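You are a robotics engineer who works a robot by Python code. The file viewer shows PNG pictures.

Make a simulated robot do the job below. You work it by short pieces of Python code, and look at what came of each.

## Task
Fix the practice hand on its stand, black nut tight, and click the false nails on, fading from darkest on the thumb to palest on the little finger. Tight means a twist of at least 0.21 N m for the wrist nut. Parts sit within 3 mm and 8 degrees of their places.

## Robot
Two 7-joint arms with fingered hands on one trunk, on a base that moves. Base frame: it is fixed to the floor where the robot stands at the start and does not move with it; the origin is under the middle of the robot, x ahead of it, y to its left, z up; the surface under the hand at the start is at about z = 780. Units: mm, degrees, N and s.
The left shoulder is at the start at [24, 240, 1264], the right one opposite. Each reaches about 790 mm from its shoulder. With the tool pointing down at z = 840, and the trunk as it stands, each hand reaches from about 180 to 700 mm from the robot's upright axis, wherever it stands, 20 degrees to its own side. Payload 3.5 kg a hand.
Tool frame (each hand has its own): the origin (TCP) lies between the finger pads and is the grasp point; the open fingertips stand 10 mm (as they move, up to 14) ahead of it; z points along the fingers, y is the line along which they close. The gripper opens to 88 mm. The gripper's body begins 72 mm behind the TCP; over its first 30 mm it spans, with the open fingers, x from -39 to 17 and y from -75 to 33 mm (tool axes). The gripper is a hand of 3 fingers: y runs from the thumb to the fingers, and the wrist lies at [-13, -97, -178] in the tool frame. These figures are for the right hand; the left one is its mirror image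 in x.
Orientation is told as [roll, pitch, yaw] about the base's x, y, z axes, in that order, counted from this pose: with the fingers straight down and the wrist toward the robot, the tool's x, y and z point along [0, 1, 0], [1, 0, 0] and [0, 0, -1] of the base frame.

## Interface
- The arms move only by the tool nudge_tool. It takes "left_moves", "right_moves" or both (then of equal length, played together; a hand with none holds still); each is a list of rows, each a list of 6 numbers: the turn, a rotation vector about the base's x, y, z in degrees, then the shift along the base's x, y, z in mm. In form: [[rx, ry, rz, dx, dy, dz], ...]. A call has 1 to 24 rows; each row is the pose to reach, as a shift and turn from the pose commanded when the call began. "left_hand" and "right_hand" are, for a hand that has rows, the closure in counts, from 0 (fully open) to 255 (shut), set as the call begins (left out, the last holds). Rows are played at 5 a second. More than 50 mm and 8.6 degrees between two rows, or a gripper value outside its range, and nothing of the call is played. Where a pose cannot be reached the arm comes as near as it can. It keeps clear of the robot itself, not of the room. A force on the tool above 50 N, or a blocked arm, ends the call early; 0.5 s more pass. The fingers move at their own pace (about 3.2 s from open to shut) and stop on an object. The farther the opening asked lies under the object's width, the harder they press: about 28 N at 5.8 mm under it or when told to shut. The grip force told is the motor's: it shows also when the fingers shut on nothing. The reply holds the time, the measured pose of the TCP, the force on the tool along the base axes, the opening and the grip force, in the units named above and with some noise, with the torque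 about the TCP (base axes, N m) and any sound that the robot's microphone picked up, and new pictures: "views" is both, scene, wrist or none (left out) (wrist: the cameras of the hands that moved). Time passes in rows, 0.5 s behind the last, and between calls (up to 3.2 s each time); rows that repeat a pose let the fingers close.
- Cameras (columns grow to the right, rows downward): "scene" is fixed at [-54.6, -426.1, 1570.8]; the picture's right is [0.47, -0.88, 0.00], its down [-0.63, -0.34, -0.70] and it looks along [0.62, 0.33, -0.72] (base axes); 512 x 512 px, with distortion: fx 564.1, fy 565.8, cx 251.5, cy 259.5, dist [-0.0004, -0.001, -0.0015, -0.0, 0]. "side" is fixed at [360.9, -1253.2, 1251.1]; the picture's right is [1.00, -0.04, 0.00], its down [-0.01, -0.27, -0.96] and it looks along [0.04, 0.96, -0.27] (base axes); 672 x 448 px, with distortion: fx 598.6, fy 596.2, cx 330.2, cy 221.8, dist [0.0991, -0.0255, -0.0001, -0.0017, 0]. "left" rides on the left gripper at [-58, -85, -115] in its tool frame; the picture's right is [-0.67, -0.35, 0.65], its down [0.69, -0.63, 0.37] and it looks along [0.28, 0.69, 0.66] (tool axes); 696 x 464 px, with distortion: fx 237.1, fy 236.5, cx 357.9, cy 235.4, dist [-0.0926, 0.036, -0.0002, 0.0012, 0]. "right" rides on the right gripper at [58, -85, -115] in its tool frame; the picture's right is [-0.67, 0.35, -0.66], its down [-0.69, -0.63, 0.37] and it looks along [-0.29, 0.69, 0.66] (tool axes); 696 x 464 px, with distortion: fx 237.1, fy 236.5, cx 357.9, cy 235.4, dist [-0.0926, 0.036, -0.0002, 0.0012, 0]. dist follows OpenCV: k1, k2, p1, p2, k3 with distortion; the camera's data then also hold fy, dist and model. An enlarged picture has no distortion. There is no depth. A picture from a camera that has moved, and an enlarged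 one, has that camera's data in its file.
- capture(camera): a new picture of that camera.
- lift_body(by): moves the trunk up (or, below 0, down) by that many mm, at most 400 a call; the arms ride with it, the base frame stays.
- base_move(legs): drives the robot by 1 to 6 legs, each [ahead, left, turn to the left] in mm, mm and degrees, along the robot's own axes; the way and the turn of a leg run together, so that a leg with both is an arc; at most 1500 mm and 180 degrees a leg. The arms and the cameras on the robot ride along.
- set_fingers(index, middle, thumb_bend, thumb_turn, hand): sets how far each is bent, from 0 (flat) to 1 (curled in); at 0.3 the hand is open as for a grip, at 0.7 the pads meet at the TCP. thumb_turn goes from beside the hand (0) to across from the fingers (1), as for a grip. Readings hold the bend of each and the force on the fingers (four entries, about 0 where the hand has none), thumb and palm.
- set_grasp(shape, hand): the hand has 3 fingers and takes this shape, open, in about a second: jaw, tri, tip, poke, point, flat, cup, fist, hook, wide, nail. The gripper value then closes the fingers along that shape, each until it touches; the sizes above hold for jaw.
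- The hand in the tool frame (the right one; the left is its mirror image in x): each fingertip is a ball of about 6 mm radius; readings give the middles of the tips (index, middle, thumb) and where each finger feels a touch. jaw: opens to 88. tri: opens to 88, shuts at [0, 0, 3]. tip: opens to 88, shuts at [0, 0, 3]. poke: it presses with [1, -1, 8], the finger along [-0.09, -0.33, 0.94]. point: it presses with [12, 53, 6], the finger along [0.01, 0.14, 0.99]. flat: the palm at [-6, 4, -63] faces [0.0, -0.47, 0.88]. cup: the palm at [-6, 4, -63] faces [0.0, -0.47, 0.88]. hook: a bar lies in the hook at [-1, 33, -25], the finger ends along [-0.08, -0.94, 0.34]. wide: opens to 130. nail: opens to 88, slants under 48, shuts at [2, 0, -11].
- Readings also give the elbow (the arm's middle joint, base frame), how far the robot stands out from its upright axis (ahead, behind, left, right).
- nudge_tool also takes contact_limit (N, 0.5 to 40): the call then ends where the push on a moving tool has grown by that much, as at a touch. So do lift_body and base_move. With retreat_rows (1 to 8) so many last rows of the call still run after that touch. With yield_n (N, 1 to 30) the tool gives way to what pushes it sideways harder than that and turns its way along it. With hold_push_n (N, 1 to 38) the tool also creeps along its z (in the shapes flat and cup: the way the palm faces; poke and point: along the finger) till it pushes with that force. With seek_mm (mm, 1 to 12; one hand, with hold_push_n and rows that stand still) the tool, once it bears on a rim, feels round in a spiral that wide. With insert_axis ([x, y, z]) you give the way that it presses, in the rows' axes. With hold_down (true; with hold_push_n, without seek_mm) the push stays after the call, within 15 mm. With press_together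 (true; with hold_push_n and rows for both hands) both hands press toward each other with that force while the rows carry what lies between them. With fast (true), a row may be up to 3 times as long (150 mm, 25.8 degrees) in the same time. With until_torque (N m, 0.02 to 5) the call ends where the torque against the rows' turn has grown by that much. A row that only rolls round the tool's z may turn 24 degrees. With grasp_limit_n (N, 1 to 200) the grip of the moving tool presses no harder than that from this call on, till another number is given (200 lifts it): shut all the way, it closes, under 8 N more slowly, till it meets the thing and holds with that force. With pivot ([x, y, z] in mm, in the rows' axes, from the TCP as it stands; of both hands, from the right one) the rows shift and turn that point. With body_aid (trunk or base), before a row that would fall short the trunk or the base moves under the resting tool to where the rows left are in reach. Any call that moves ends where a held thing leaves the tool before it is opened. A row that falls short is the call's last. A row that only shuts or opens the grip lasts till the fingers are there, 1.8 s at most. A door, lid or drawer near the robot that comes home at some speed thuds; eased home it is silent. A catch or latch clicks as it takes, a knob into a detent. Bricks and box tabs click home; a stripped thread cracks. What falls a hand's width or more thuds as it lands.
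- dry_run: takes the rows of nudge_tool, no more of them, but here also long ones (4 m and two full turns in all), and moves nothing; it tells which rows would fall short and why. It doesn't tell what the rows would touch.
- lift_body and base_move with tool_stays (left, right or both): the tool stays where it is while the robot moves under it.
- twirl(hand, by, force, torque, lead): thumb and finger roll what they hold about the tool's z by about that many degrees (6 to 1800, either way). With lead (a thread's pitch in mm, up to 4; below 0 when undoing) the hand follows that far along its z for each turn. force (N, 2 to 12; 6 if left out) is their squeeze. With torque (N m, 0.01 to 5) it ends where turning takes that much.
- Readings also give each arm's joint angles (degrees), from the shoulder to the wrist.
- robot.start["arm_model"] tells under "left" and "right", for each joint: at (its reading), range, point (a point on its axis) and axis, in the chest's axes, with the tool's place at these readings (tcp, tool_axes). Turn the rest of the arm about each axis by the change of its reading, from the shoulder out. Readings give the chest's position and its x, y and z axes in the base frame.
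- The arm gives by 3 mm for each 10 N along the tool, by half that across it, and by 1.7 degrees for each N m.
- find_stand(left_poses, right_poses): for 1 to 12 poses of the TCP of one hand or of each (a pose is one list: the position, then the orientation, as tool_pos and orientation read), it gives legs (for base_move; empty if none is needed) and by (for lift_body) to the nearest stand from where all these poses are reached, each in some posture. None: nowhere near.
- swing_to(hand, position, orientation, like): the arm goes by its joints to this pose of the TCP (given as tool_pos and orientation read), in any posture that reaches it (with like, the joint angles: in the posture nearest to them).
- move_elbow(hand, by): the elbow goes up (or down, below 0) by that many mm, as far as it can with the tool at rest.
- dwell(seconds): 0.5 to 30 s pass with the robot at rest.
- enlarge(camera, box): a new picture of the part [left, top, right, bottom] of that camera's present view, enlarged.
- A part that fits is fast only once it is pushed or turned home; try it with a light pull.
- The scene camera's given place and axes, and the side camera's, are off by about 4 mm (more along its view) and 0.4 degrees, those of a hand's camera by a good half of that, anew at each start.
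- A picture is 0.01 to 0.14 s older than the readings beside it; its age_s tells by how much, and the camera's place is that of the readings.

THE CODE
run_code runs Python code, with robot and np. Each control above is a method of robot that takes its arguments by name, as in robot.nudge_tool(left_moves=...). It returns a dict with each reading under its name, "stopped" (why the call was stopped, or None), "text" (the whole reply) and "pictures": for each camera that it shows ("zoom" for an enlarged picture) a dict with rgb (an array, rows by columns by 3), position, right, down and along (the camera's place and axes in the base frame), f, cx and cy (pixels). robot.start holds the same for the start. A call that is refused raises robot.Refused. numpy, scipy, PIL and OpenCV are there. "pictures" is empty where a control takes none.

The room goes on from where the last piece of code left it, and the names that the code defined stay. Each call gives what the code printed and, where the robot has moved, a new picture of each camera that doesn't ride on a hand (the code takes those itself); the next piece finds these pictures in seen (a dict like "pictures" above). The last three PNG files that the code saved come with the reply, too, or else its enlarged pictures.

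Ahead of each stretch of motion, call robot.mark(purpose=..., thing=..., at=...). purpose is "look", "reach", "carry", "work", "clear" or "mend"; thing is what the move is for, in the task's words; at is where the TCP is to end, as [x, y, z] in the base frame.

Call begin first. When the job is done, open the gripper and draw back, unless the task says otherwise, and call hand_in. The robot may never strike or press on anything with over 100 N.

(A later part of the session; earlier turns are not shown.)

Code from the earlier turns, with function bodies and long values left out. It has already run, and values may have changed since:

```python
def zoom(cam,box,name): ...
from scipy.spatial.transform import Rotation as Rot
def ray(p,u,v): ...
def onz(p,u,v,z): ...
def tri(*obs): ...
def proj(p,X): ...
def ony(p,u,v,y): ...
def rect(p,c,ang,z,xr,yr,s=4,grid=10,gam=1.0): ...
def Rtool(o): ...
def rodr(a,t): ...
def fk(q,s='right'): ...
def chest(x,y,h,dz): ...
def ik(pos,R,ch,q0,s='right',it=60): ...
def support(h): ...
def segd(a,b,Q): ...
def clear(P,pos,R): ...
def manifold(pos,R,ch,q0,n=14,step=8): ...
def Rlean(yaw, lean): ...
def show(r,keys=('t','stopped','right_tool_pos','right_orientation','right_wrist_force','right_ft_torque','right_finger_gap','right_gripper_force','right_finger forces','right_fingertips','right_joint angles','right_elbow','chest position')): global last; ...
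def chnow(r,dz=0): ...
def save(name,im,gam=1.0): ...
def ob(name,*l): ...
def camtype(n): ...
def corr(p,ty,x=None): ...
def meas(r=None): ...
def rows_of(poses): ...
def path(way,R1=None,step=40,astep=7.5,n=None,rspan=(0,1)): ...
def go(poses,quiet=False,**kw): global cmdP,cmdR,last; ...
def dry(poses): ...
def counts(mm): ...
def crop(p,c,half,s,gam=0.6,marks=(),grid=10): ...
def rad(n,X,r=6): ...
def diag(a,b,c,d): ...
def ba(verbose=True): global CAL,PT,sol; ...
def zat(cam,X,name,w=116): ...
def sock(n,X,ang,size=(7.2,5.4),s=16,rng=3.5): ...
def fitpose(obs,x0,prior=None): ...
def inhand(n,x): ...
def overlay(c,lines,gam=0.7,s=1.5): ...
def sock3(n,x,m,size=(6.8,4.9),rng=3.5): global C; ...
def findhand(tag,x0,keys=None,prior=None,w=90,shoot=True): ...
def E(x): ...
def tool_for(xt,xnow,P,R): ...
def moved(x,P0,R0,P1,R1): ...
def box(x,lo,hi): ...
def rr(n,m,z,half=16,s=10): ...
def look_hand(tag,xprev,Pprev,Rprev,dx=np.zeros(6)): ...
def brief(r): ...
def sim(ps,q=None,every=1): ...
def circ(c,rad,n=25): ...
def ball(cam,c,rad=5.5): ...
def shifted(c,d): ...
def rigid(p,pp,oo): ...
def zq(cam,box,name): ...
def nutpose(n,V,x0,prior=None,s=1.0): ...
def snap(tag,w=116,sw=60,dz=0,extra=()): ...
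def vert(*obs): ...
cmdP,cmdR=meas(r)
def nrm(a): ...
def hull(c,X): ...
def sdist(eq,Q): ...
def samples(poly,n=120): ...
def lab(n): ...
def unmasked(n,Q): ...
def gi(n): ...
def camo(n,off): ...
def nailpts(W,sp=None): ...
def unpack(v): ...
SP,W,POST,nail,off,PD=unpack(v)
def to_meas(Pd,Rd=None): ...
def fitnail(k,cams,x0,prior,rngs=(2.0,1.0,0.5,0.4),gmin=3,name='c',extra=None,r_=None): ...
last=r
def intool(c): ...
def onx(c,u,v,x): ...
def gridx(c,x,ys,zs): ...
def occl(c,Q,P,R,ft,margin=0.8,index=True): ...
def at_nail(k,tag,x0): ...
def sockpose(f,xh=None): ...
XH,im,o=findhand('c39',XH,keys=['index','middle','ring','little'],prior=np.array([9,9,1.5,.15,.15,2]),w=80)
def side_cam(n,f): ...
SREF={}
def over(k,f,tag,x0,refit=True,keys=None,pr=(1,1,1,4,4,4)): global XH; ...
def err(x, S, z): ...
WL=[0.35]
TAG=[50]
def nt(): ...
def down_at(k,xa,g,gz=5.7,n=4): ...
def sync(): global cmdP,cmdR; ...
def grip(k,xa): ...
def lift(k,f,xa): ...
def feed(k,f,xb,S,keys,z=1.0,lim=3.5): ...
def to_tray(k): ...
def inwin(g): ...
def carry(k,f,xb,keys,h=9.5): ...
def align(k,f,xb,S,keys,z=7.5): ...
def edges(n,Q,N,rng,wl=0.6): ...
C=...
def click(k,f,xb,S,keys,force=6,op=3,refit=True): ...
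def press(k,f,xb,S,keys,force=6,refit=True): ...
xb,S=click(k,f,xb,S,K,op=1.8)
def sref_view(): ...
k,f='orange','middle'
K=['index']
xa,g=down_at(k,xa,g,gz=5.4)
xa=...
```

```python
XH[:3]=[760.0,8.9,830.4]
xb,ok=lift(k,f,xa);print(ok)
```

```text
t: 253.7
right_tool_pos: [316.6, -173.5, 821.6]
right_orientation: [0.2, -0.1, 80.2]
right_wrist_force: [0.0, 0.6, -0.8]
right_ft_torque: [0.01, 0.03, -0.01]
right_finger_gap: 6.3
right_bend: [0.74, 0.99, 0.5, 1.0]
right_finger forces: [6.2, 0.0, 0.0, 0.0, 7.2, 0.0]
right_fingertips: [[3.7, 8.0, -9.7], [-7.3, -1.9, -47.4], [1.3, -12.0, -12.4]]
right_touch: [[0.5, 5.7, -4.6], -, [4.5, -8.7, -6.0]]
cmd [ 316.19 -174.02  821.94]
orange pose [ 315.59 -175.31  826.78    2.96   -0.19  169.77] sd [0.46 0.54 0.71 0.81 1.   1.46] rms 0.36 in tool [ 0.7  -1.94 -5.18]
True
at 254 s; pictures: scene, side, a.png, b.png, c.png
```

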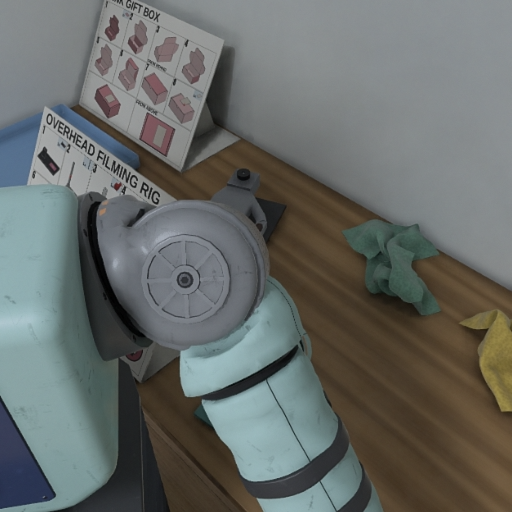

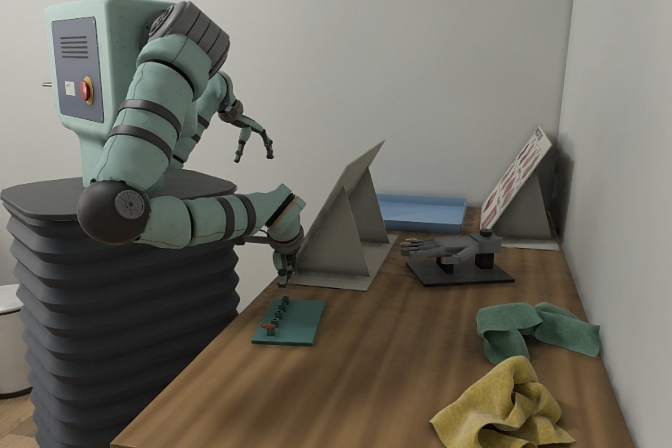

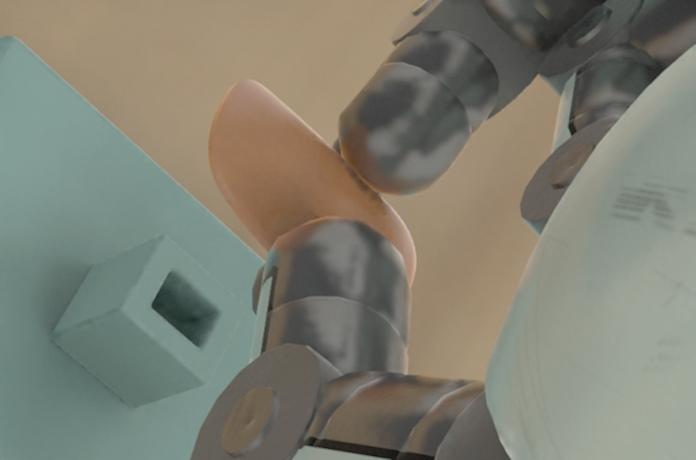

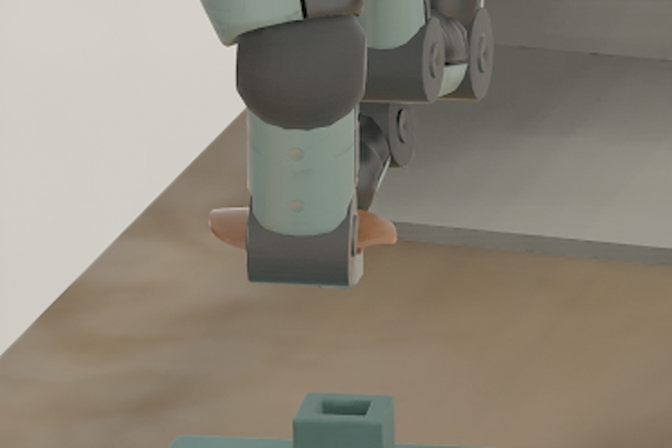

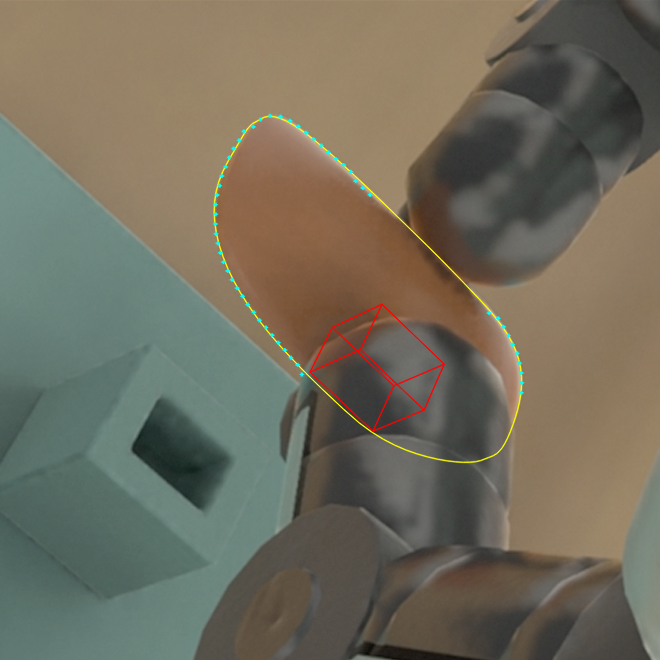

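```python
xb,S=carry(k,f,xb,K,h=10)
```

```text
min clearance ('fing', 51) max err 0.1
['every row is in reach']
t: 258.2
right_tool_pos: [580.5, -20.8, 853.2]
right_orientation: [0.2, -1.5, 95.5]
right_wrist_force: [-0.6, 0.8, 0.3]
right_ft_torque: [0.03, -0.02, -0.01]
right_finger_gap: 5.7
right_bend: [0.74, 0.99, 0.5, 1.0]
right_finger forces: [8.0, 0.1, 0.1, 0.1, 8.1, 0.1]
right_fingertips: [[3.7, 8.0, -9.7], [-7.3, -1.9, -47.4], [1.7, -11.3, -12.0]]
right_touch: [[1.4, 4.6, -5.6], -, [3.3, -8.0, -5.9]]
cmd [581.29 -20.78 851.14]
[391.9, -315.7, 1043.3]
c78 [759.18   8.53 830.37  -0.07   0.04 185.79] res 0.3 sd [0.41 0.52 0.69 0.05 0.05 0.1 ]
orange pose [580.37 -22.9  857.28   5.08   0.7  178.64] sd [0.12 0.31 0.22 0.55 0.94 1.58] rms 0.6 in tool [ 0.35 -1.97 -4.14]
origin in socket frame [-1.21 -0.28 11.05] peg end [-1.22  0.25  5.08] yaw -7.2
at 258 s; pictures: scene, side, a.png, b.png, c.png
```

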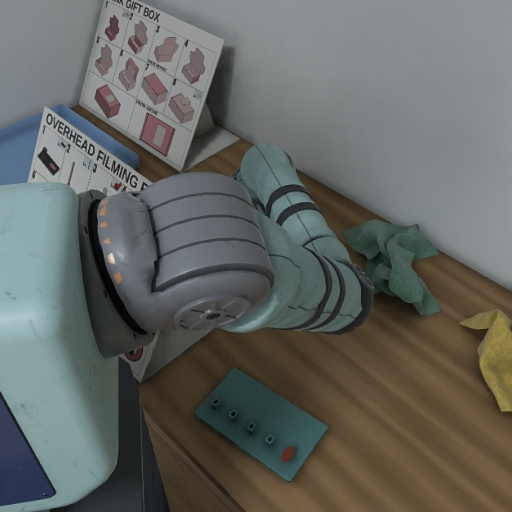

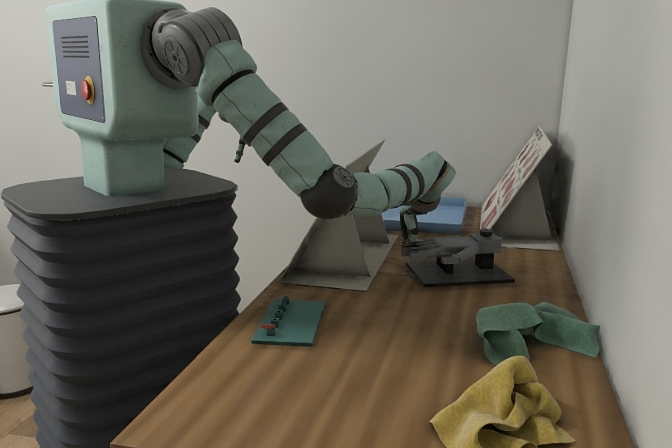

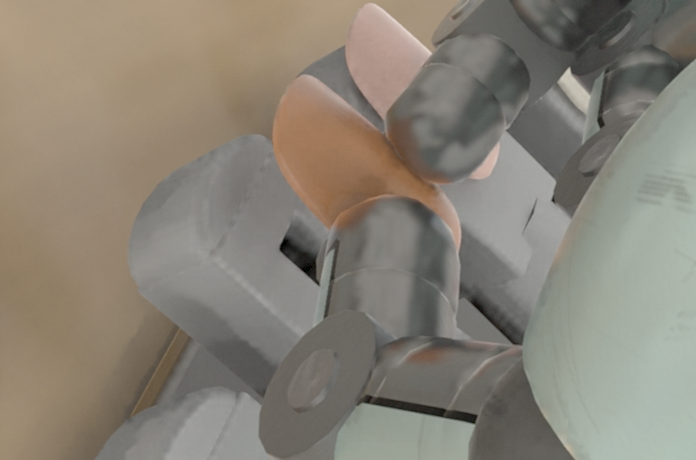

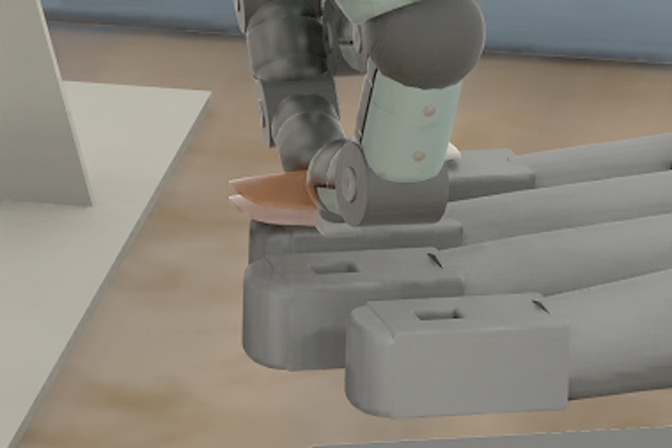

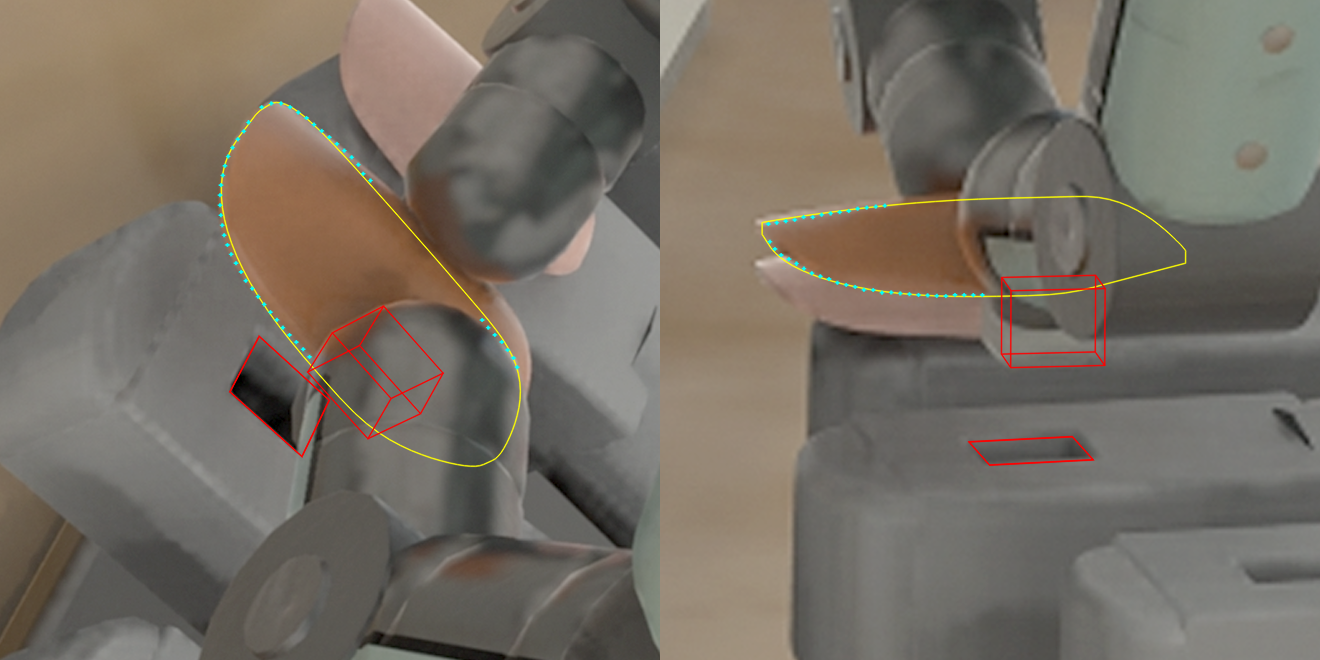

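```python
t=TAG[0];cams={'c%d_t'%t:C('c%d_t'%t),'d%d'%t:side_cam('d%d'%t,f)}
x0=xb.copy();x0[1]+=1.1;x0[3]=2;x0[5]=184
x=fitnail(k,cams,x0,np.array([1,1,1,4,4,4.]),rngs=(0.7,0.6,0.5,0.4,0.4),extra=box(S,[-3.4,-2.45,0],[3.4,2.45,0]))
def rep(x,S): print('origin in socket frame',(x[:3]-S[:3])@E(S),'peg end',(x[:3]+E(x)@[0,0,-6]-S[:3])@E(S),'yaw',round(x[5]-S[5],1))
rep(x,S)
x1=fitnail(k,{'c%d_t'%t:C('c%d_t'%t)},x0,np.array([1,1,1,4,4,4.]),rngs=(0.7,0.6,0.5,0.4,0.4),extra=box(S,[-3.4,-2.45,0],[3.4,2.45,0]),name='b');rep(x1,S)
```

```text
orange pose [580.23 -21.31 857.38   2.49   0.58 186.8 ] sd [0.1  0.22 0.13 0.48 0.5  1.15] rms 0.35 in tool [ 0.33 -0.37 -4.19]
origin in socket frame [-1.24 -1.88 11.15] peg end [-1.3  -1.62  5.15] yaw 1.0
orange pose [580.19 -21.46 857.49   1.57   0.56 186.18] sd [0.32 0.61 0.67 0.77 0.84 1.3 ] rms 0.22 in tool [ 0.39 -0.52 -4.3 ]
origin in socket frame [-1.18 -1.73 11.26] peg end [-1.24 -1.56  5.26] yaw 0.4
at 258 s; pictures: c.png, b.png
```

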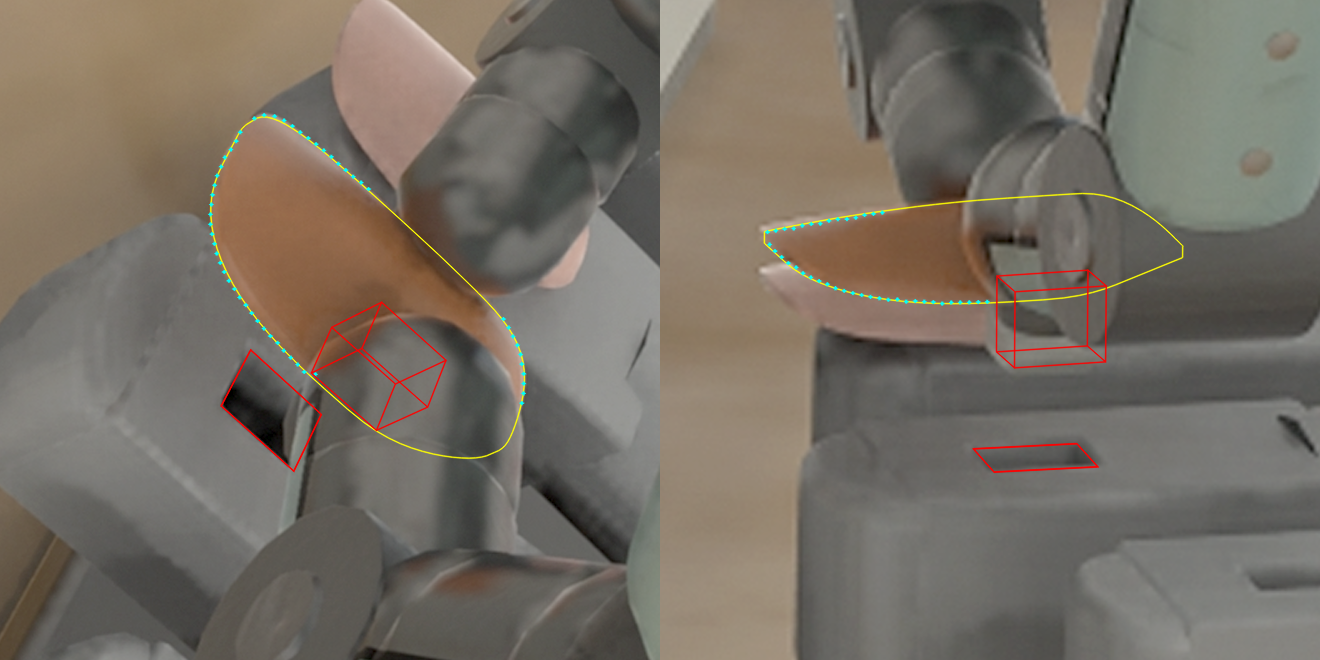

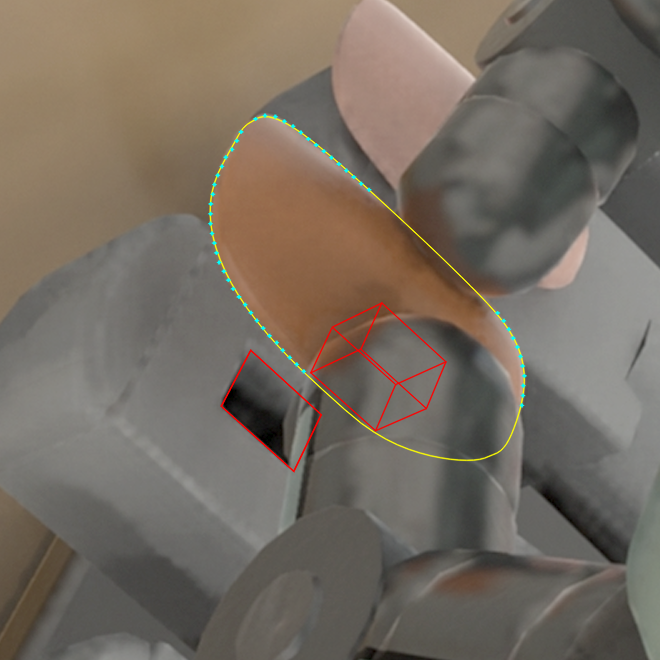

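```python
def over(k,f,tag,x0,refit=True,keys=None,pr=(1,1,1,4,4,4)):
    global XH
    P,R,tp=snap(tag,w=110,sw=50,dz=0)
    if callable(refit): XH=refit(tag)
    elif refit: XH,im,o=findhand('c%s'%tag,XH,keys=keys,prior=np.array([3,3,.7,.05,.05,.1]),w=80)
    S=sockpose(f);cams={'c%s_t'%tag:C('c%s_t'%tag),'d%s'%tag:side_cam('d%s'%tag,f)}
    held=last['right_finger forces'][4]>2 and last['right_finger_gap']>3
    if not held: x0=np.r_[S[:2],x0[2:]]
    x=fitnail(k,cams,x0,np.array(pr,float),rngs=(0.8,0.7,0.6,0.5,0.4) if held else (1.5,1,0.6,0.4),extra=box(S,[-3.4,-2.45,0],[3.4,2.45,0]))
    rep(x,S);return x,S
xb=(x+x1)/2
xb,S=align(k,f,xb,S,K)
```

```text
[580.3, -23.7, 847.4] [7.9, 0.0, 0.1, 0.0, 8.0, 0.0]
c79 [759.31   8.23 830.36  -0.07   0.04 185.79] res 0.1 sd [0.43 0.56 0.69 0.05 0.05 0.1 ]
orange pose [579.62 -25.06 852.46   1.22  -0.32 186.67] sd [0.1  0.21 0.13 0.48 0.47 1.11] rms 0.33 in tool [ 0.85 -1.06 -5.1 ]
origin in socket frame [-0.15  1.49  6.23] peg end [-0.12  1.62  0.23] yaw 0.9
at 259 s; pictures: scene, side, a.png, b.png, c.png
```

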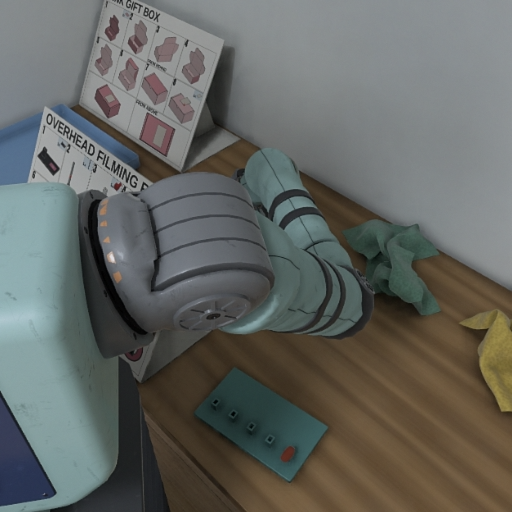

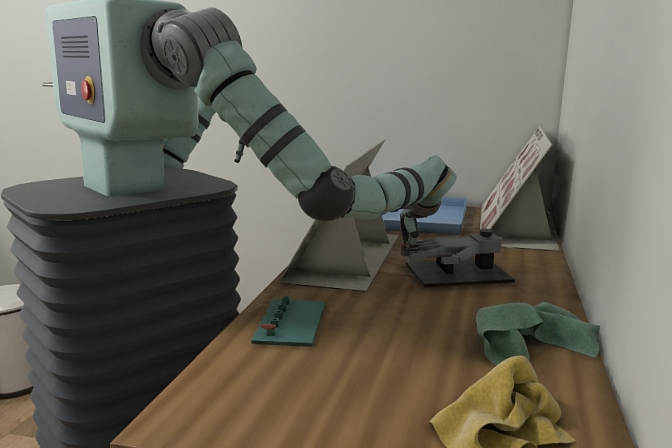

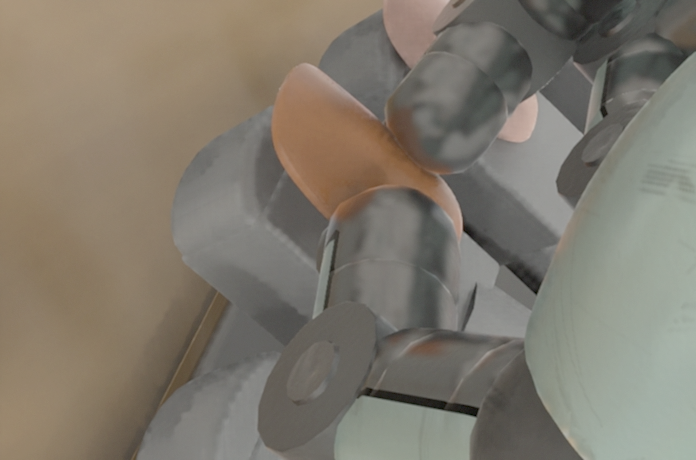

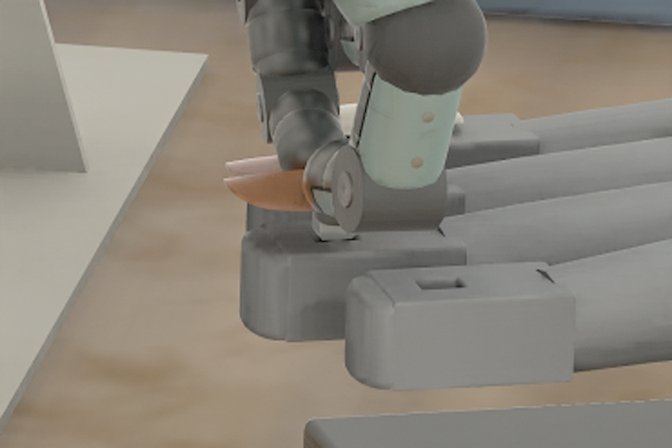

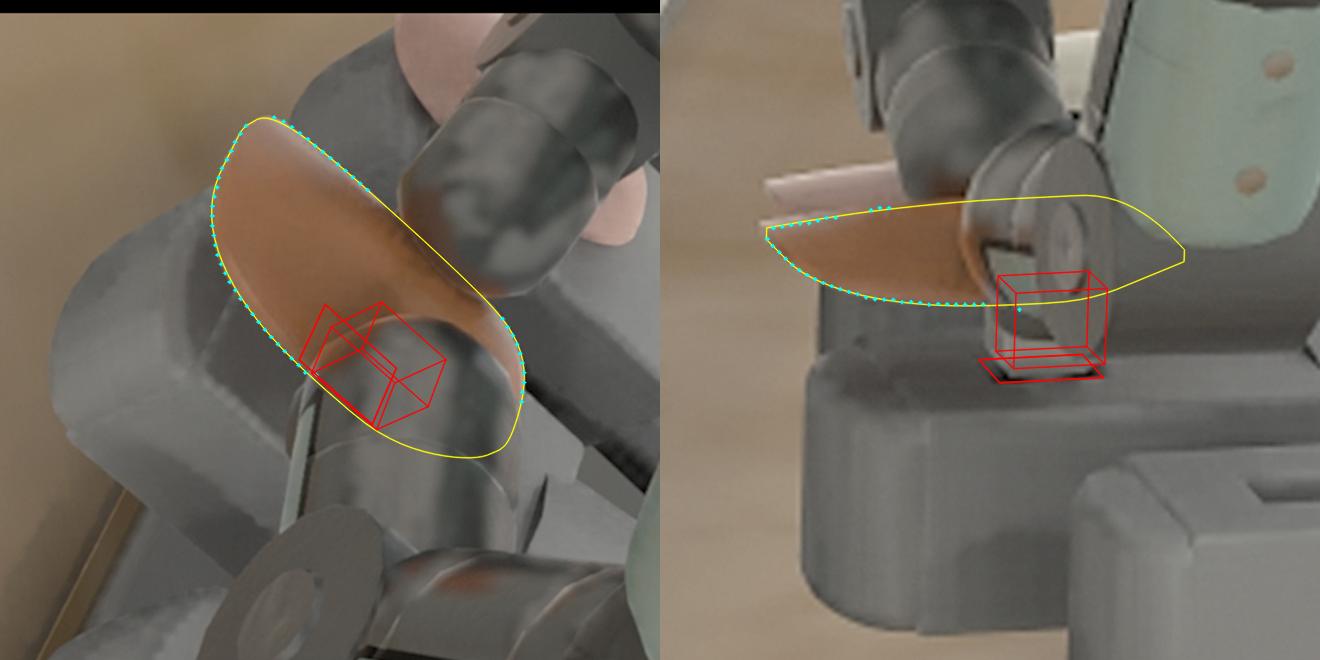

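```python
def feed(k,f,xb,S,keys,z=1.0,lim=3.5,z0=-0.6,refit=True):
    e=err(xb,S,z);Pa,Ra=meas();c0=cmdP.copy()
    r=go([(c0+[e[0],e[1],a],cmdR) for a in np.linspace(z0,e[2],max(3,int(-e[2]/1.1)))],contact_limit=lim,quiet=True);brief(r)
    return over(k,f,nt(),moved(xb,Pa,Ra,*meas()),keys=keys,refit=refit)
xb,S=feed(k,f,xb,S,K,z=1.6,lim=3,z0=0)
```

```text
t: 260.2
right_tool_pos: [579.2, -21.3, 843.6]
right_orientation: [0.7, -2.8, 94.6]
right_wrist_force: [0.5, -0.7, 0.5]
right_ft_torque: [-0.01, 0.05, 0.01]
right_finger_gap: 5.7
right_bend: [0.74, 0.99, 0.5, 1.0]
right_finger forces: [8.0, 0.1, 0.0, 0.0, 8.3, 0.0]
right_fingertips: [[3.7, 8.0, -9.7], [-7.3, -1.9, -47.4], [1.7, -11.3, -12.0]]
right_touch: [[1.0, 4.5, -5.5], -, [4.6, -8.0, -6.9]]
cmd [580.13 -20.95 842.82]
c80 [758.77   9.4  830.38  -0.07   0.04 185.78] res 0.4 sd [0.44 0.57 0.69 0.05 0.05 0.1 ]
orange pose [579.   -21.67 847.57  -0.38  -0.17 186.39] sd [0.1  0.21 0.12 0.49 0.46 1.1 ] rms 0.31 in tool [ 0.27 -0.16 -3.98]
origin in socket frame [-0.3  -0.72  1.31] peg end [-0.28 -0.76 -4.69] yaw 0.6
at 260 s; pictures: scene, side, a.png, b.png, c.png
```

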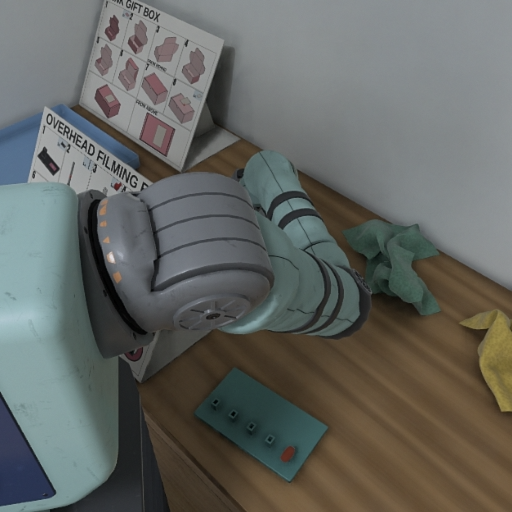

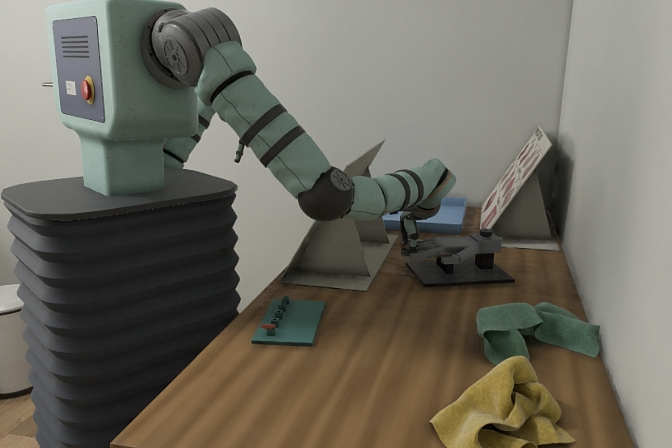

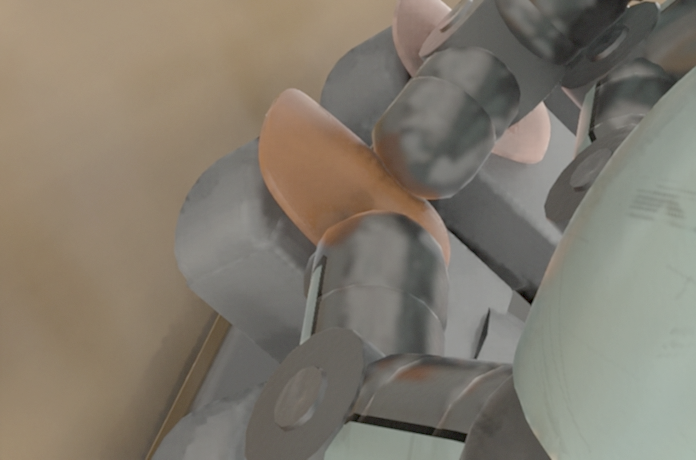

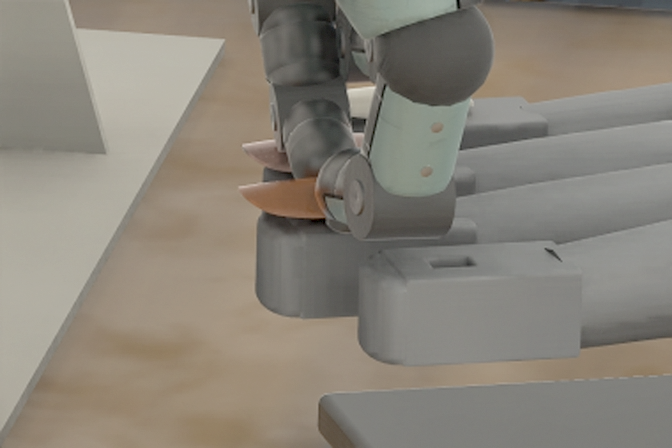

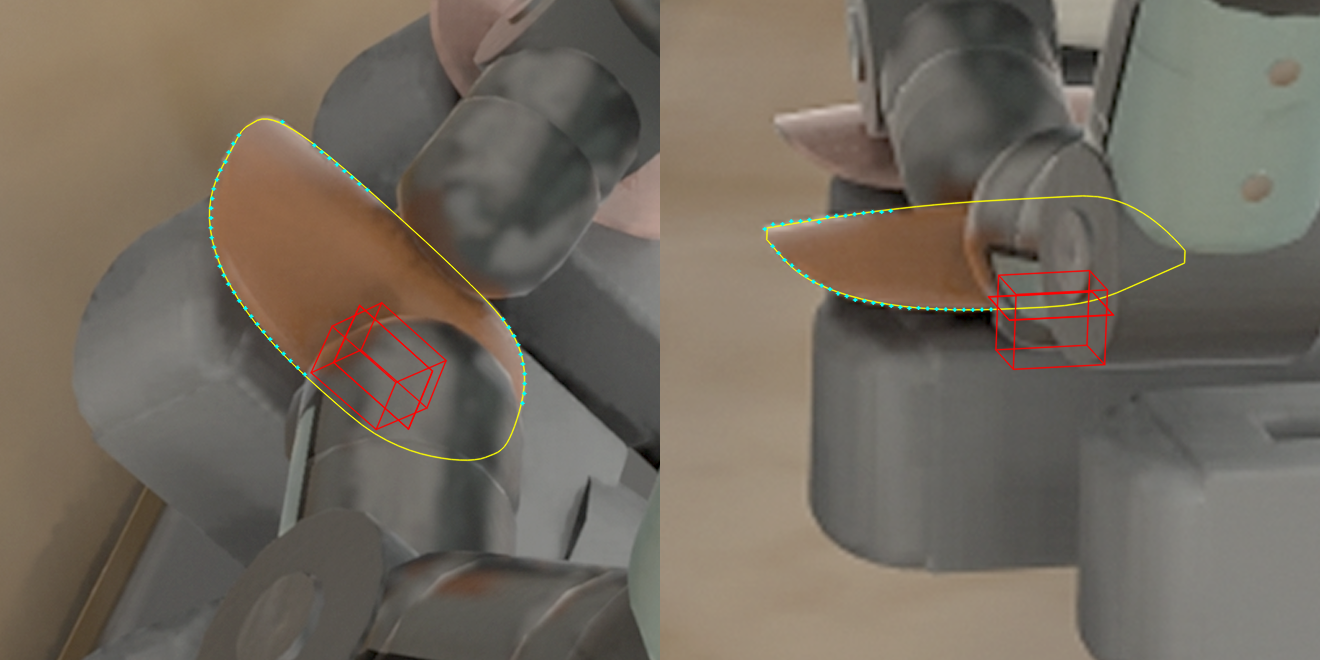

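```python
xb,S=click(k,f,xb,S,K,op=1.5)
```

```text
open 16.6 [0.1, 0.1, 0.0, 0.0, 0.0, 0.0] [-0.3, 0.0, 0.7] None
[584.2, -22.8, 854.0] [582.24 -21.84 854.72] None
c81 [760.65   8.86 830.42  -0.07   0.04 185.79] res 0.6 sd [0.4  0.54 0.69 0.05 0.05 0.1 ]
orange pose [580.93 -22.49 847.66  -0.96   0.29 189.2 ] sd [0.1  0.1  0.08 0.36 0.4  0.72] rms 0.36 in tool [3.15 0.26 6.4 ]
origin in socket frame [-0.32 -0.44  1.37] peg end [-0.35 -0.55 -4.62] yaw 3.4
shut 0.1 [[-0.55 -2.51 17.97]
 [-1.4   6.13 20.04]] None
t: 264.9
right_tool_pos: [583.8, -21.5, 844.9]
right_orientation: [0.7, -3.0, 94.6]
right_wrist_force: [1.3, 2.0, 5.2]
right_mean force: [0.56, 0.39, 1.7]
right_ft_torque: [0.0, 0.08, -0.04]
right_finger_gap: 0.1
right_bend: [0.76, 0.98, 0.53, 1.0]
right_finger forces: [0.0, 0.0, 0.0, 0.0, 0.1, 0.0]
right_fingertips: [[3.9, 3.2, -11.1], [-7.3, -2.7, -46.3], [1.9, -5.8, -12.4]]
heard: snap
cmd [583.8 -21.5 844.9]
lift [584.0, -19.9, 865.3] None
c82 [759.82  10.98 830.46  -0.07   0.04 185.78] res 0.7 sd [0.37 0.51 0.69 0.05 0.05 0.1 ]
orange pose [579.92 -20.77 846.62  -0.92   0.16 189.13] sd [0.05 0.07 0.05 0.35 0.23 0.44] rms 0.28 in tool [ 3.91 -1.45 18.68]
origin in socket frame [-0.1  -0.05  0.29] peg end [-0.11 -0.14 -5.71] yaw 3.4
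at 266 s; pictures: scene, side, a.png, b.png, c.png
```

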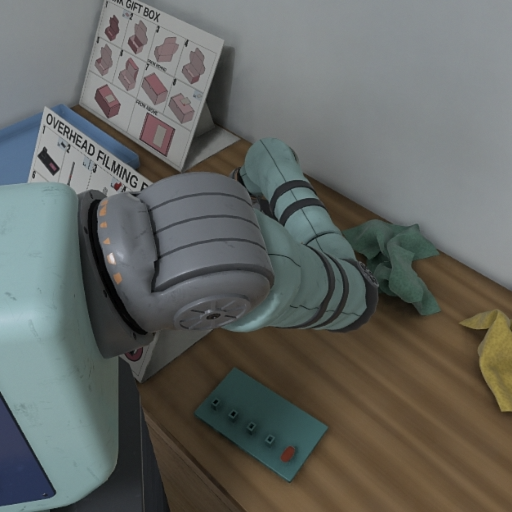

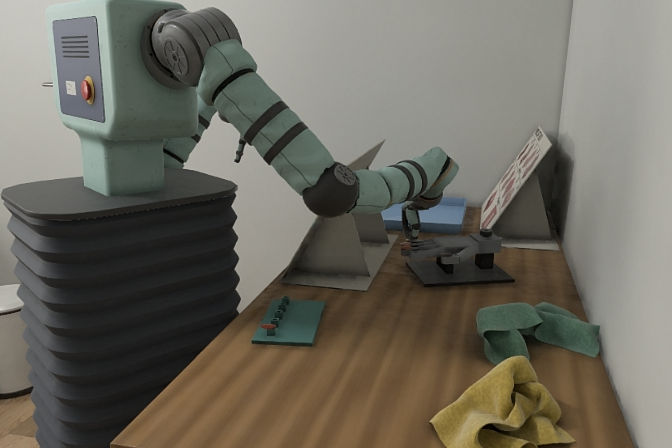

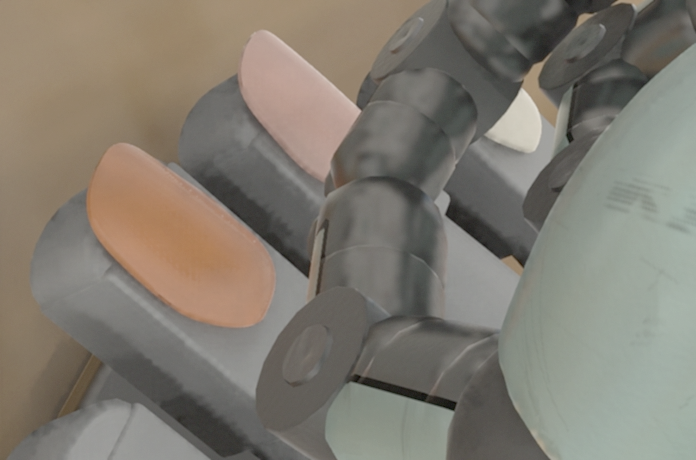

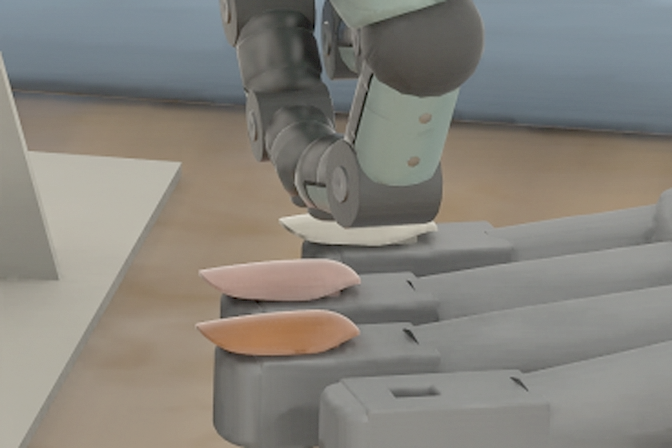

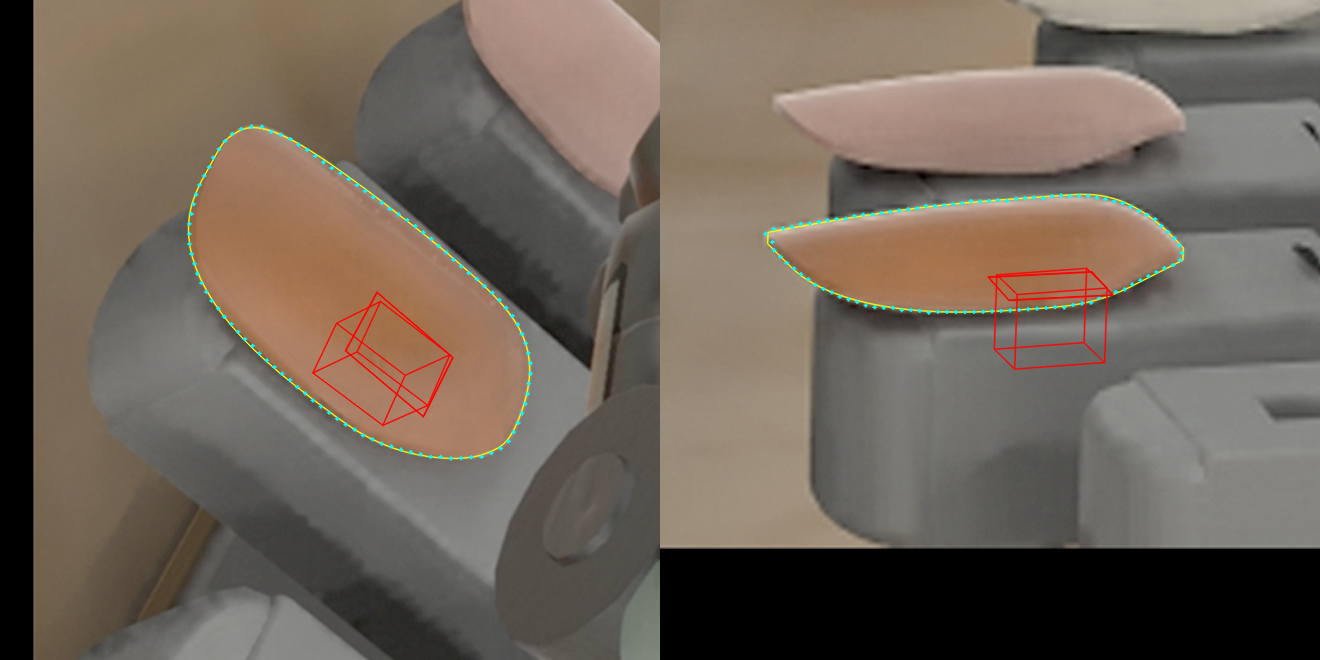

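```python
LM={}
def torel(x): return (x[:3]-XH[:3])@E(XH),E(XH).T@E(x)
def fromrel(q,xh=None):
    xh=XH if xh is None else xh
    return np.r_[xh[:3]+E(xh)@q[0],Rot.from_matrix(E(xh)@q[1]).as_euler('xyz',degrees=True)]
LM['orange']=torel(xb)
base=robot.capture(camera='right')['pictures']['right'];save('a',base['rgb'])
for q,fg,nm,yw in [('pink','ring','b',0.5),('dark','thumb','c',3.7)]:
    n='cl_'+q;zat('right',sockpose(fg)[:3],n,90);x0=sockpose(fg)+[0,0,0.2,0,0,yw]
    x=fitnail(q,{n:C(n)},x0,np.array([1,1,.3,1,1,1.]),rngs=(1,0.6,0.4),name=nm);rep(x,sockpose(fg));LM[q]=torel(x)
```

```text
pink pose [585.07   7.24 846.66  -1.2   -0.13 186.18] sd [0.16 0.31 0.31 0.55 0.71 0.78] rms 0.3 in tool [-3.49 26.02 19.89]
origin in socket frame [ 0.07 -0.52  0.3 ] peg end [ 0.08 -0.64 -5.7 ] yaw 0.4
dark pose [656.07 -75.96 846.6   -0.96  -0.56 190.42] sd [0.38 0.19 0.31 1.06 1.02 0.94] rms 0.38 in tool [-67.53 -62.5   14.84]
origin in socket frame [-0.22  0.11  0.29] peg end [-0.16  0.01 -5.71] yaw 4.6
at 266 s; pictures: a.png, b.png, c.png
```

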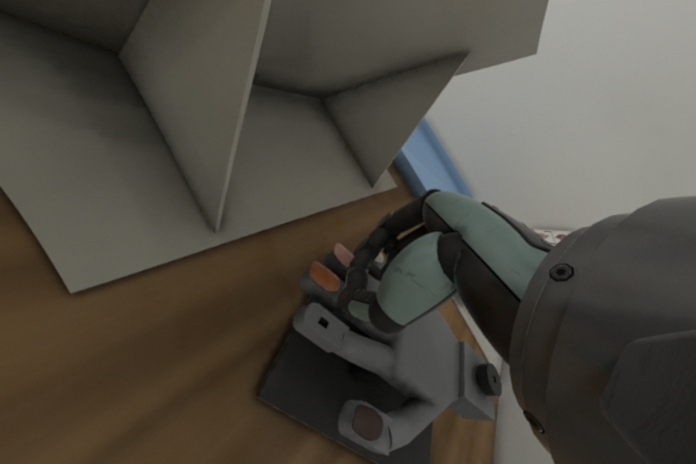

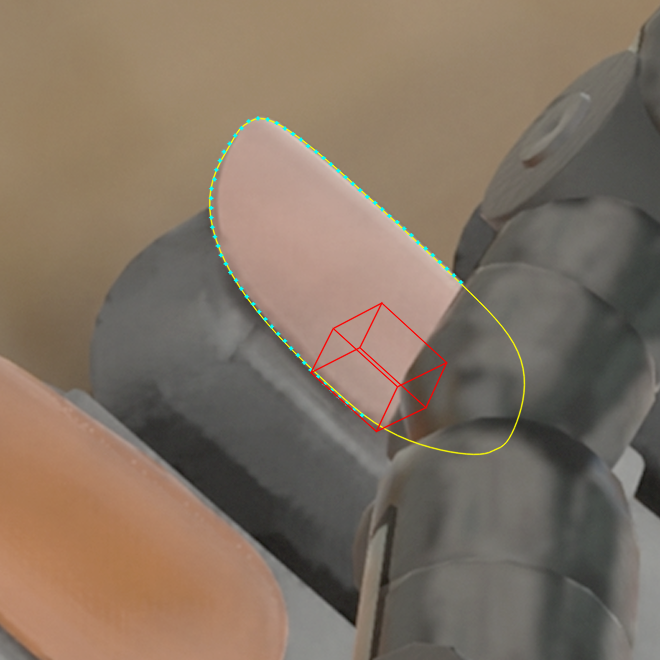

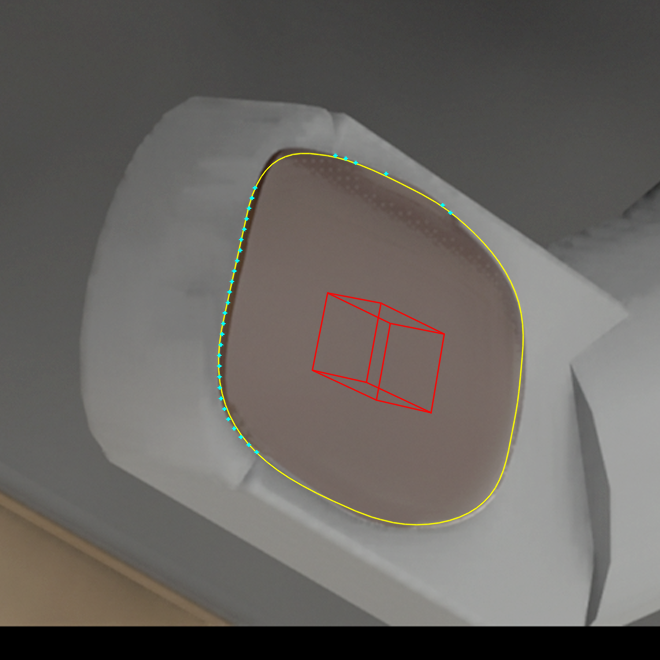

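```python
WL[0]=0.6;n='cl_dark'
x=fitnail('dark',{n:C(n)},sockpose('thumb')+[0,0,0.2,0,0,3.7],np.array([1,1,.2,1,1,1.]),rngs=(1,0.6,0.4),name='d');rep(x,sockpose('thumb'));LM['dark']=torel(x)
def bydark(tag):
    w=WL[0];WL[0]=0.6;n='cl%s_dark'%tag;x0=fromrel(LM['dark']);zat('right',x0[:3],n,90)
    x=fitnail('dark',{n:C(n)},x0,np.array([4,4,.3,.1,.1,.2]),rngs=(3,2,1,0.6,0.4),name='d');WL[0]=w
    xh=XH.copy();xh[:3]+=x[:3]-x0[:3];print('XH by dark',xh);return xh
k,f='red','index';K=['index']
POST[k][1]-=2.5
xa,g=to_tray(k)
```

```text
dark pose [656.22 -76.02 846.62  -0.45   0.13 189.08] sd [0.22 0.09 0.22 0.75 0.29 0.46] rms 0.57 in tool [-67.67 -62.57  14.82]
origin in socket frame [-0.36  0.18  0.31] peg end [-0.37  0.14 -5.69] yaw 3.3
min clearance ('fing', 88) max err 0.1
['every row is in reach']
t: 270.5
right_tool_pos: [293.8, -308.7, 808.3]
right_orientation: [-0.4, 0.0, 80.3]
right_wrist_force: [0.4, 0.3, 0.4]
right_ft_torque: [0.02, -0.01, 0.05]
right_finger_gap: 13.9
right_bend: [0.72, 0.93, 0.5, 1.0]
right_finger forces: [0.0, 0.0, 0.0, 0.0, 0.1, 0.1]
right_fingertips: [[1.6, 12.9, -10.7], [-6.8, -3.5, -39.8], [1.5, -14.3, -12.2]]
cmd [ 294.51 -308.69  809.01]
[-56.0, 23.1, 14.5, 121.1, 92.0, -65.0, -61.7]
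red pose [ 293.85 -308.02  802.34   -0.04    0.06  170.41] sd [0.27 0.39 0.56 0.28 0.29 0.47] rms 0.27 in tool [0.11 0.68 5.96]
pinch centre in nail frame [ 1.5   1.46 17.56] tips [[  1.57 -12.24  16.65]
 [  1.53  14.96  18.16]]
at 270 s; pictures: scene, side, a.png, b.png, c.png
```

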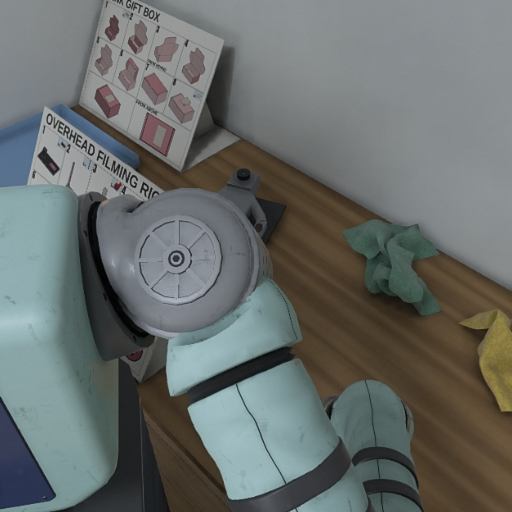

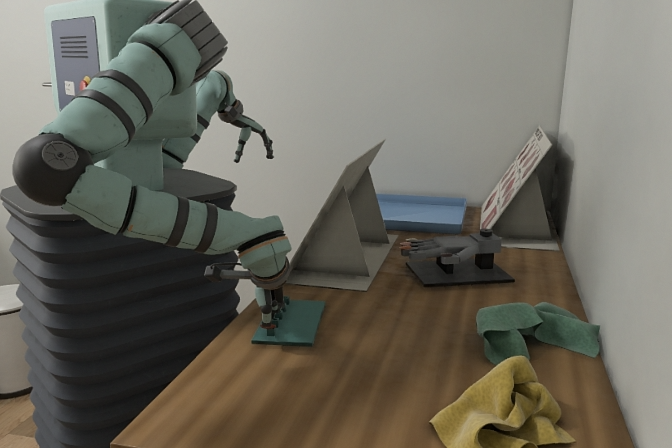

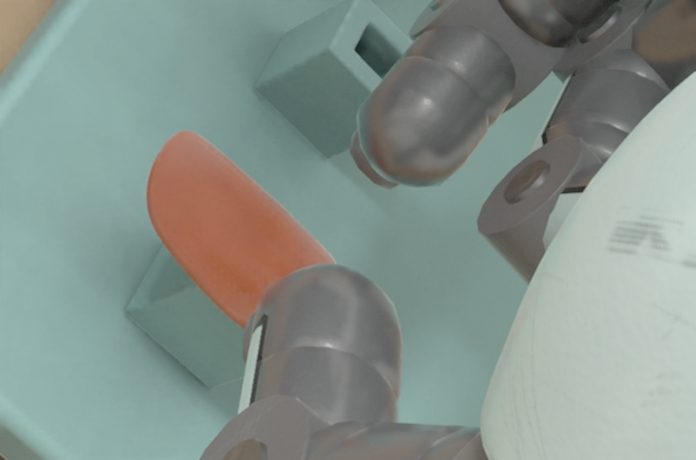

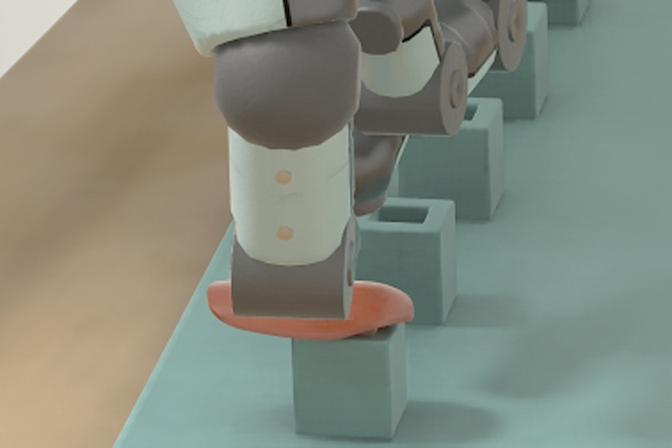

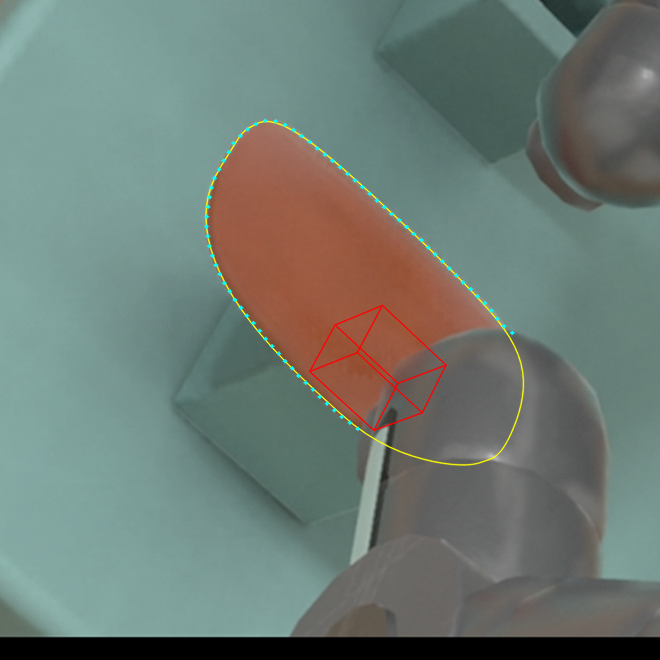

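```python
xa,g=down_at(k,xa,g,gz=5.4)
if inwin(g): xa=grip(k,xa)
```

```text
t: 271.6
right_tool_pos: [295.3, -307.4, 797.2]
right_orientation: [-0.3, -0.2, 80.2]
right_wrist_force: [-0.3, 1.1, 0.2]
right_ft_torque: [0.0, -0.02, -0.01]
right_finger_gap: 13.9
right_bend: [0.72, 0.93, 0.5, 1.0]
right_finger forces: [0.0, 0.0, 0.0, 0.0, 0.1, 0.0]
right_fingertips: [[1.6, 12.9, -10.7], [-6.8, -3.5, -39.8], [1.5, -14.3, -12.2]]
cmd [ 294.35 -307.3   796.14]
red pose [ 295.34 -307.85  802.6    -0.05    0.1   170.63] sd [0.29 0.35 0.45 0.28 0.29 0.5 ] rms 0.24 in tool [-0.14 -0.42 -5.41]
pinch centre in nail frame [1.67 0.38 6.19] tips [[  1.66 -13.32   5.32]
 [  1.77  13.89   6.75]]
t: 272.8
right_tool_pos: [295.2, -307.4, 797.7]
right_orientation: [-0.4, -0.1, 80.4]
right_wrist_force: [0.0, 0.1, 1.0]
right_mean force: [0.15, -0.01, 0.5]
right_ft_torque: [0.03, -0.02, 0.01]
right_finger_gap: 8.8
right_bend: [0.74, 0.97, 0.5, 1.0]
right_finger forces: [4.0, 0.0, 0.1, 0.1, 4.6, 0.0]
right_fingertips: [[3.5, 9.8, -10.7], [-7.3, -2.9, -43.8], [1.9, -11.7, -11.9]]
right_touch: [[1.8, 4.8, -7.2], -, [2.7, -7.0, -7.2]]
cmd [ 294.35 -307.3   796.14]
red pose [ 294.91 -307.48  802.94    2.97    0.17  171.21] sd [0.47 0.51 0.68 0.76 0.78 1.06] rms 0.27 in tool [ 0.23 -0.12 -5.24]
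tips in nail frame [[ 3.15 -9.66  5.97]
 [ 1.86 11.9   6.02]]
at 273 s; pictures: scene, side, a.png, b.png, c.png
```

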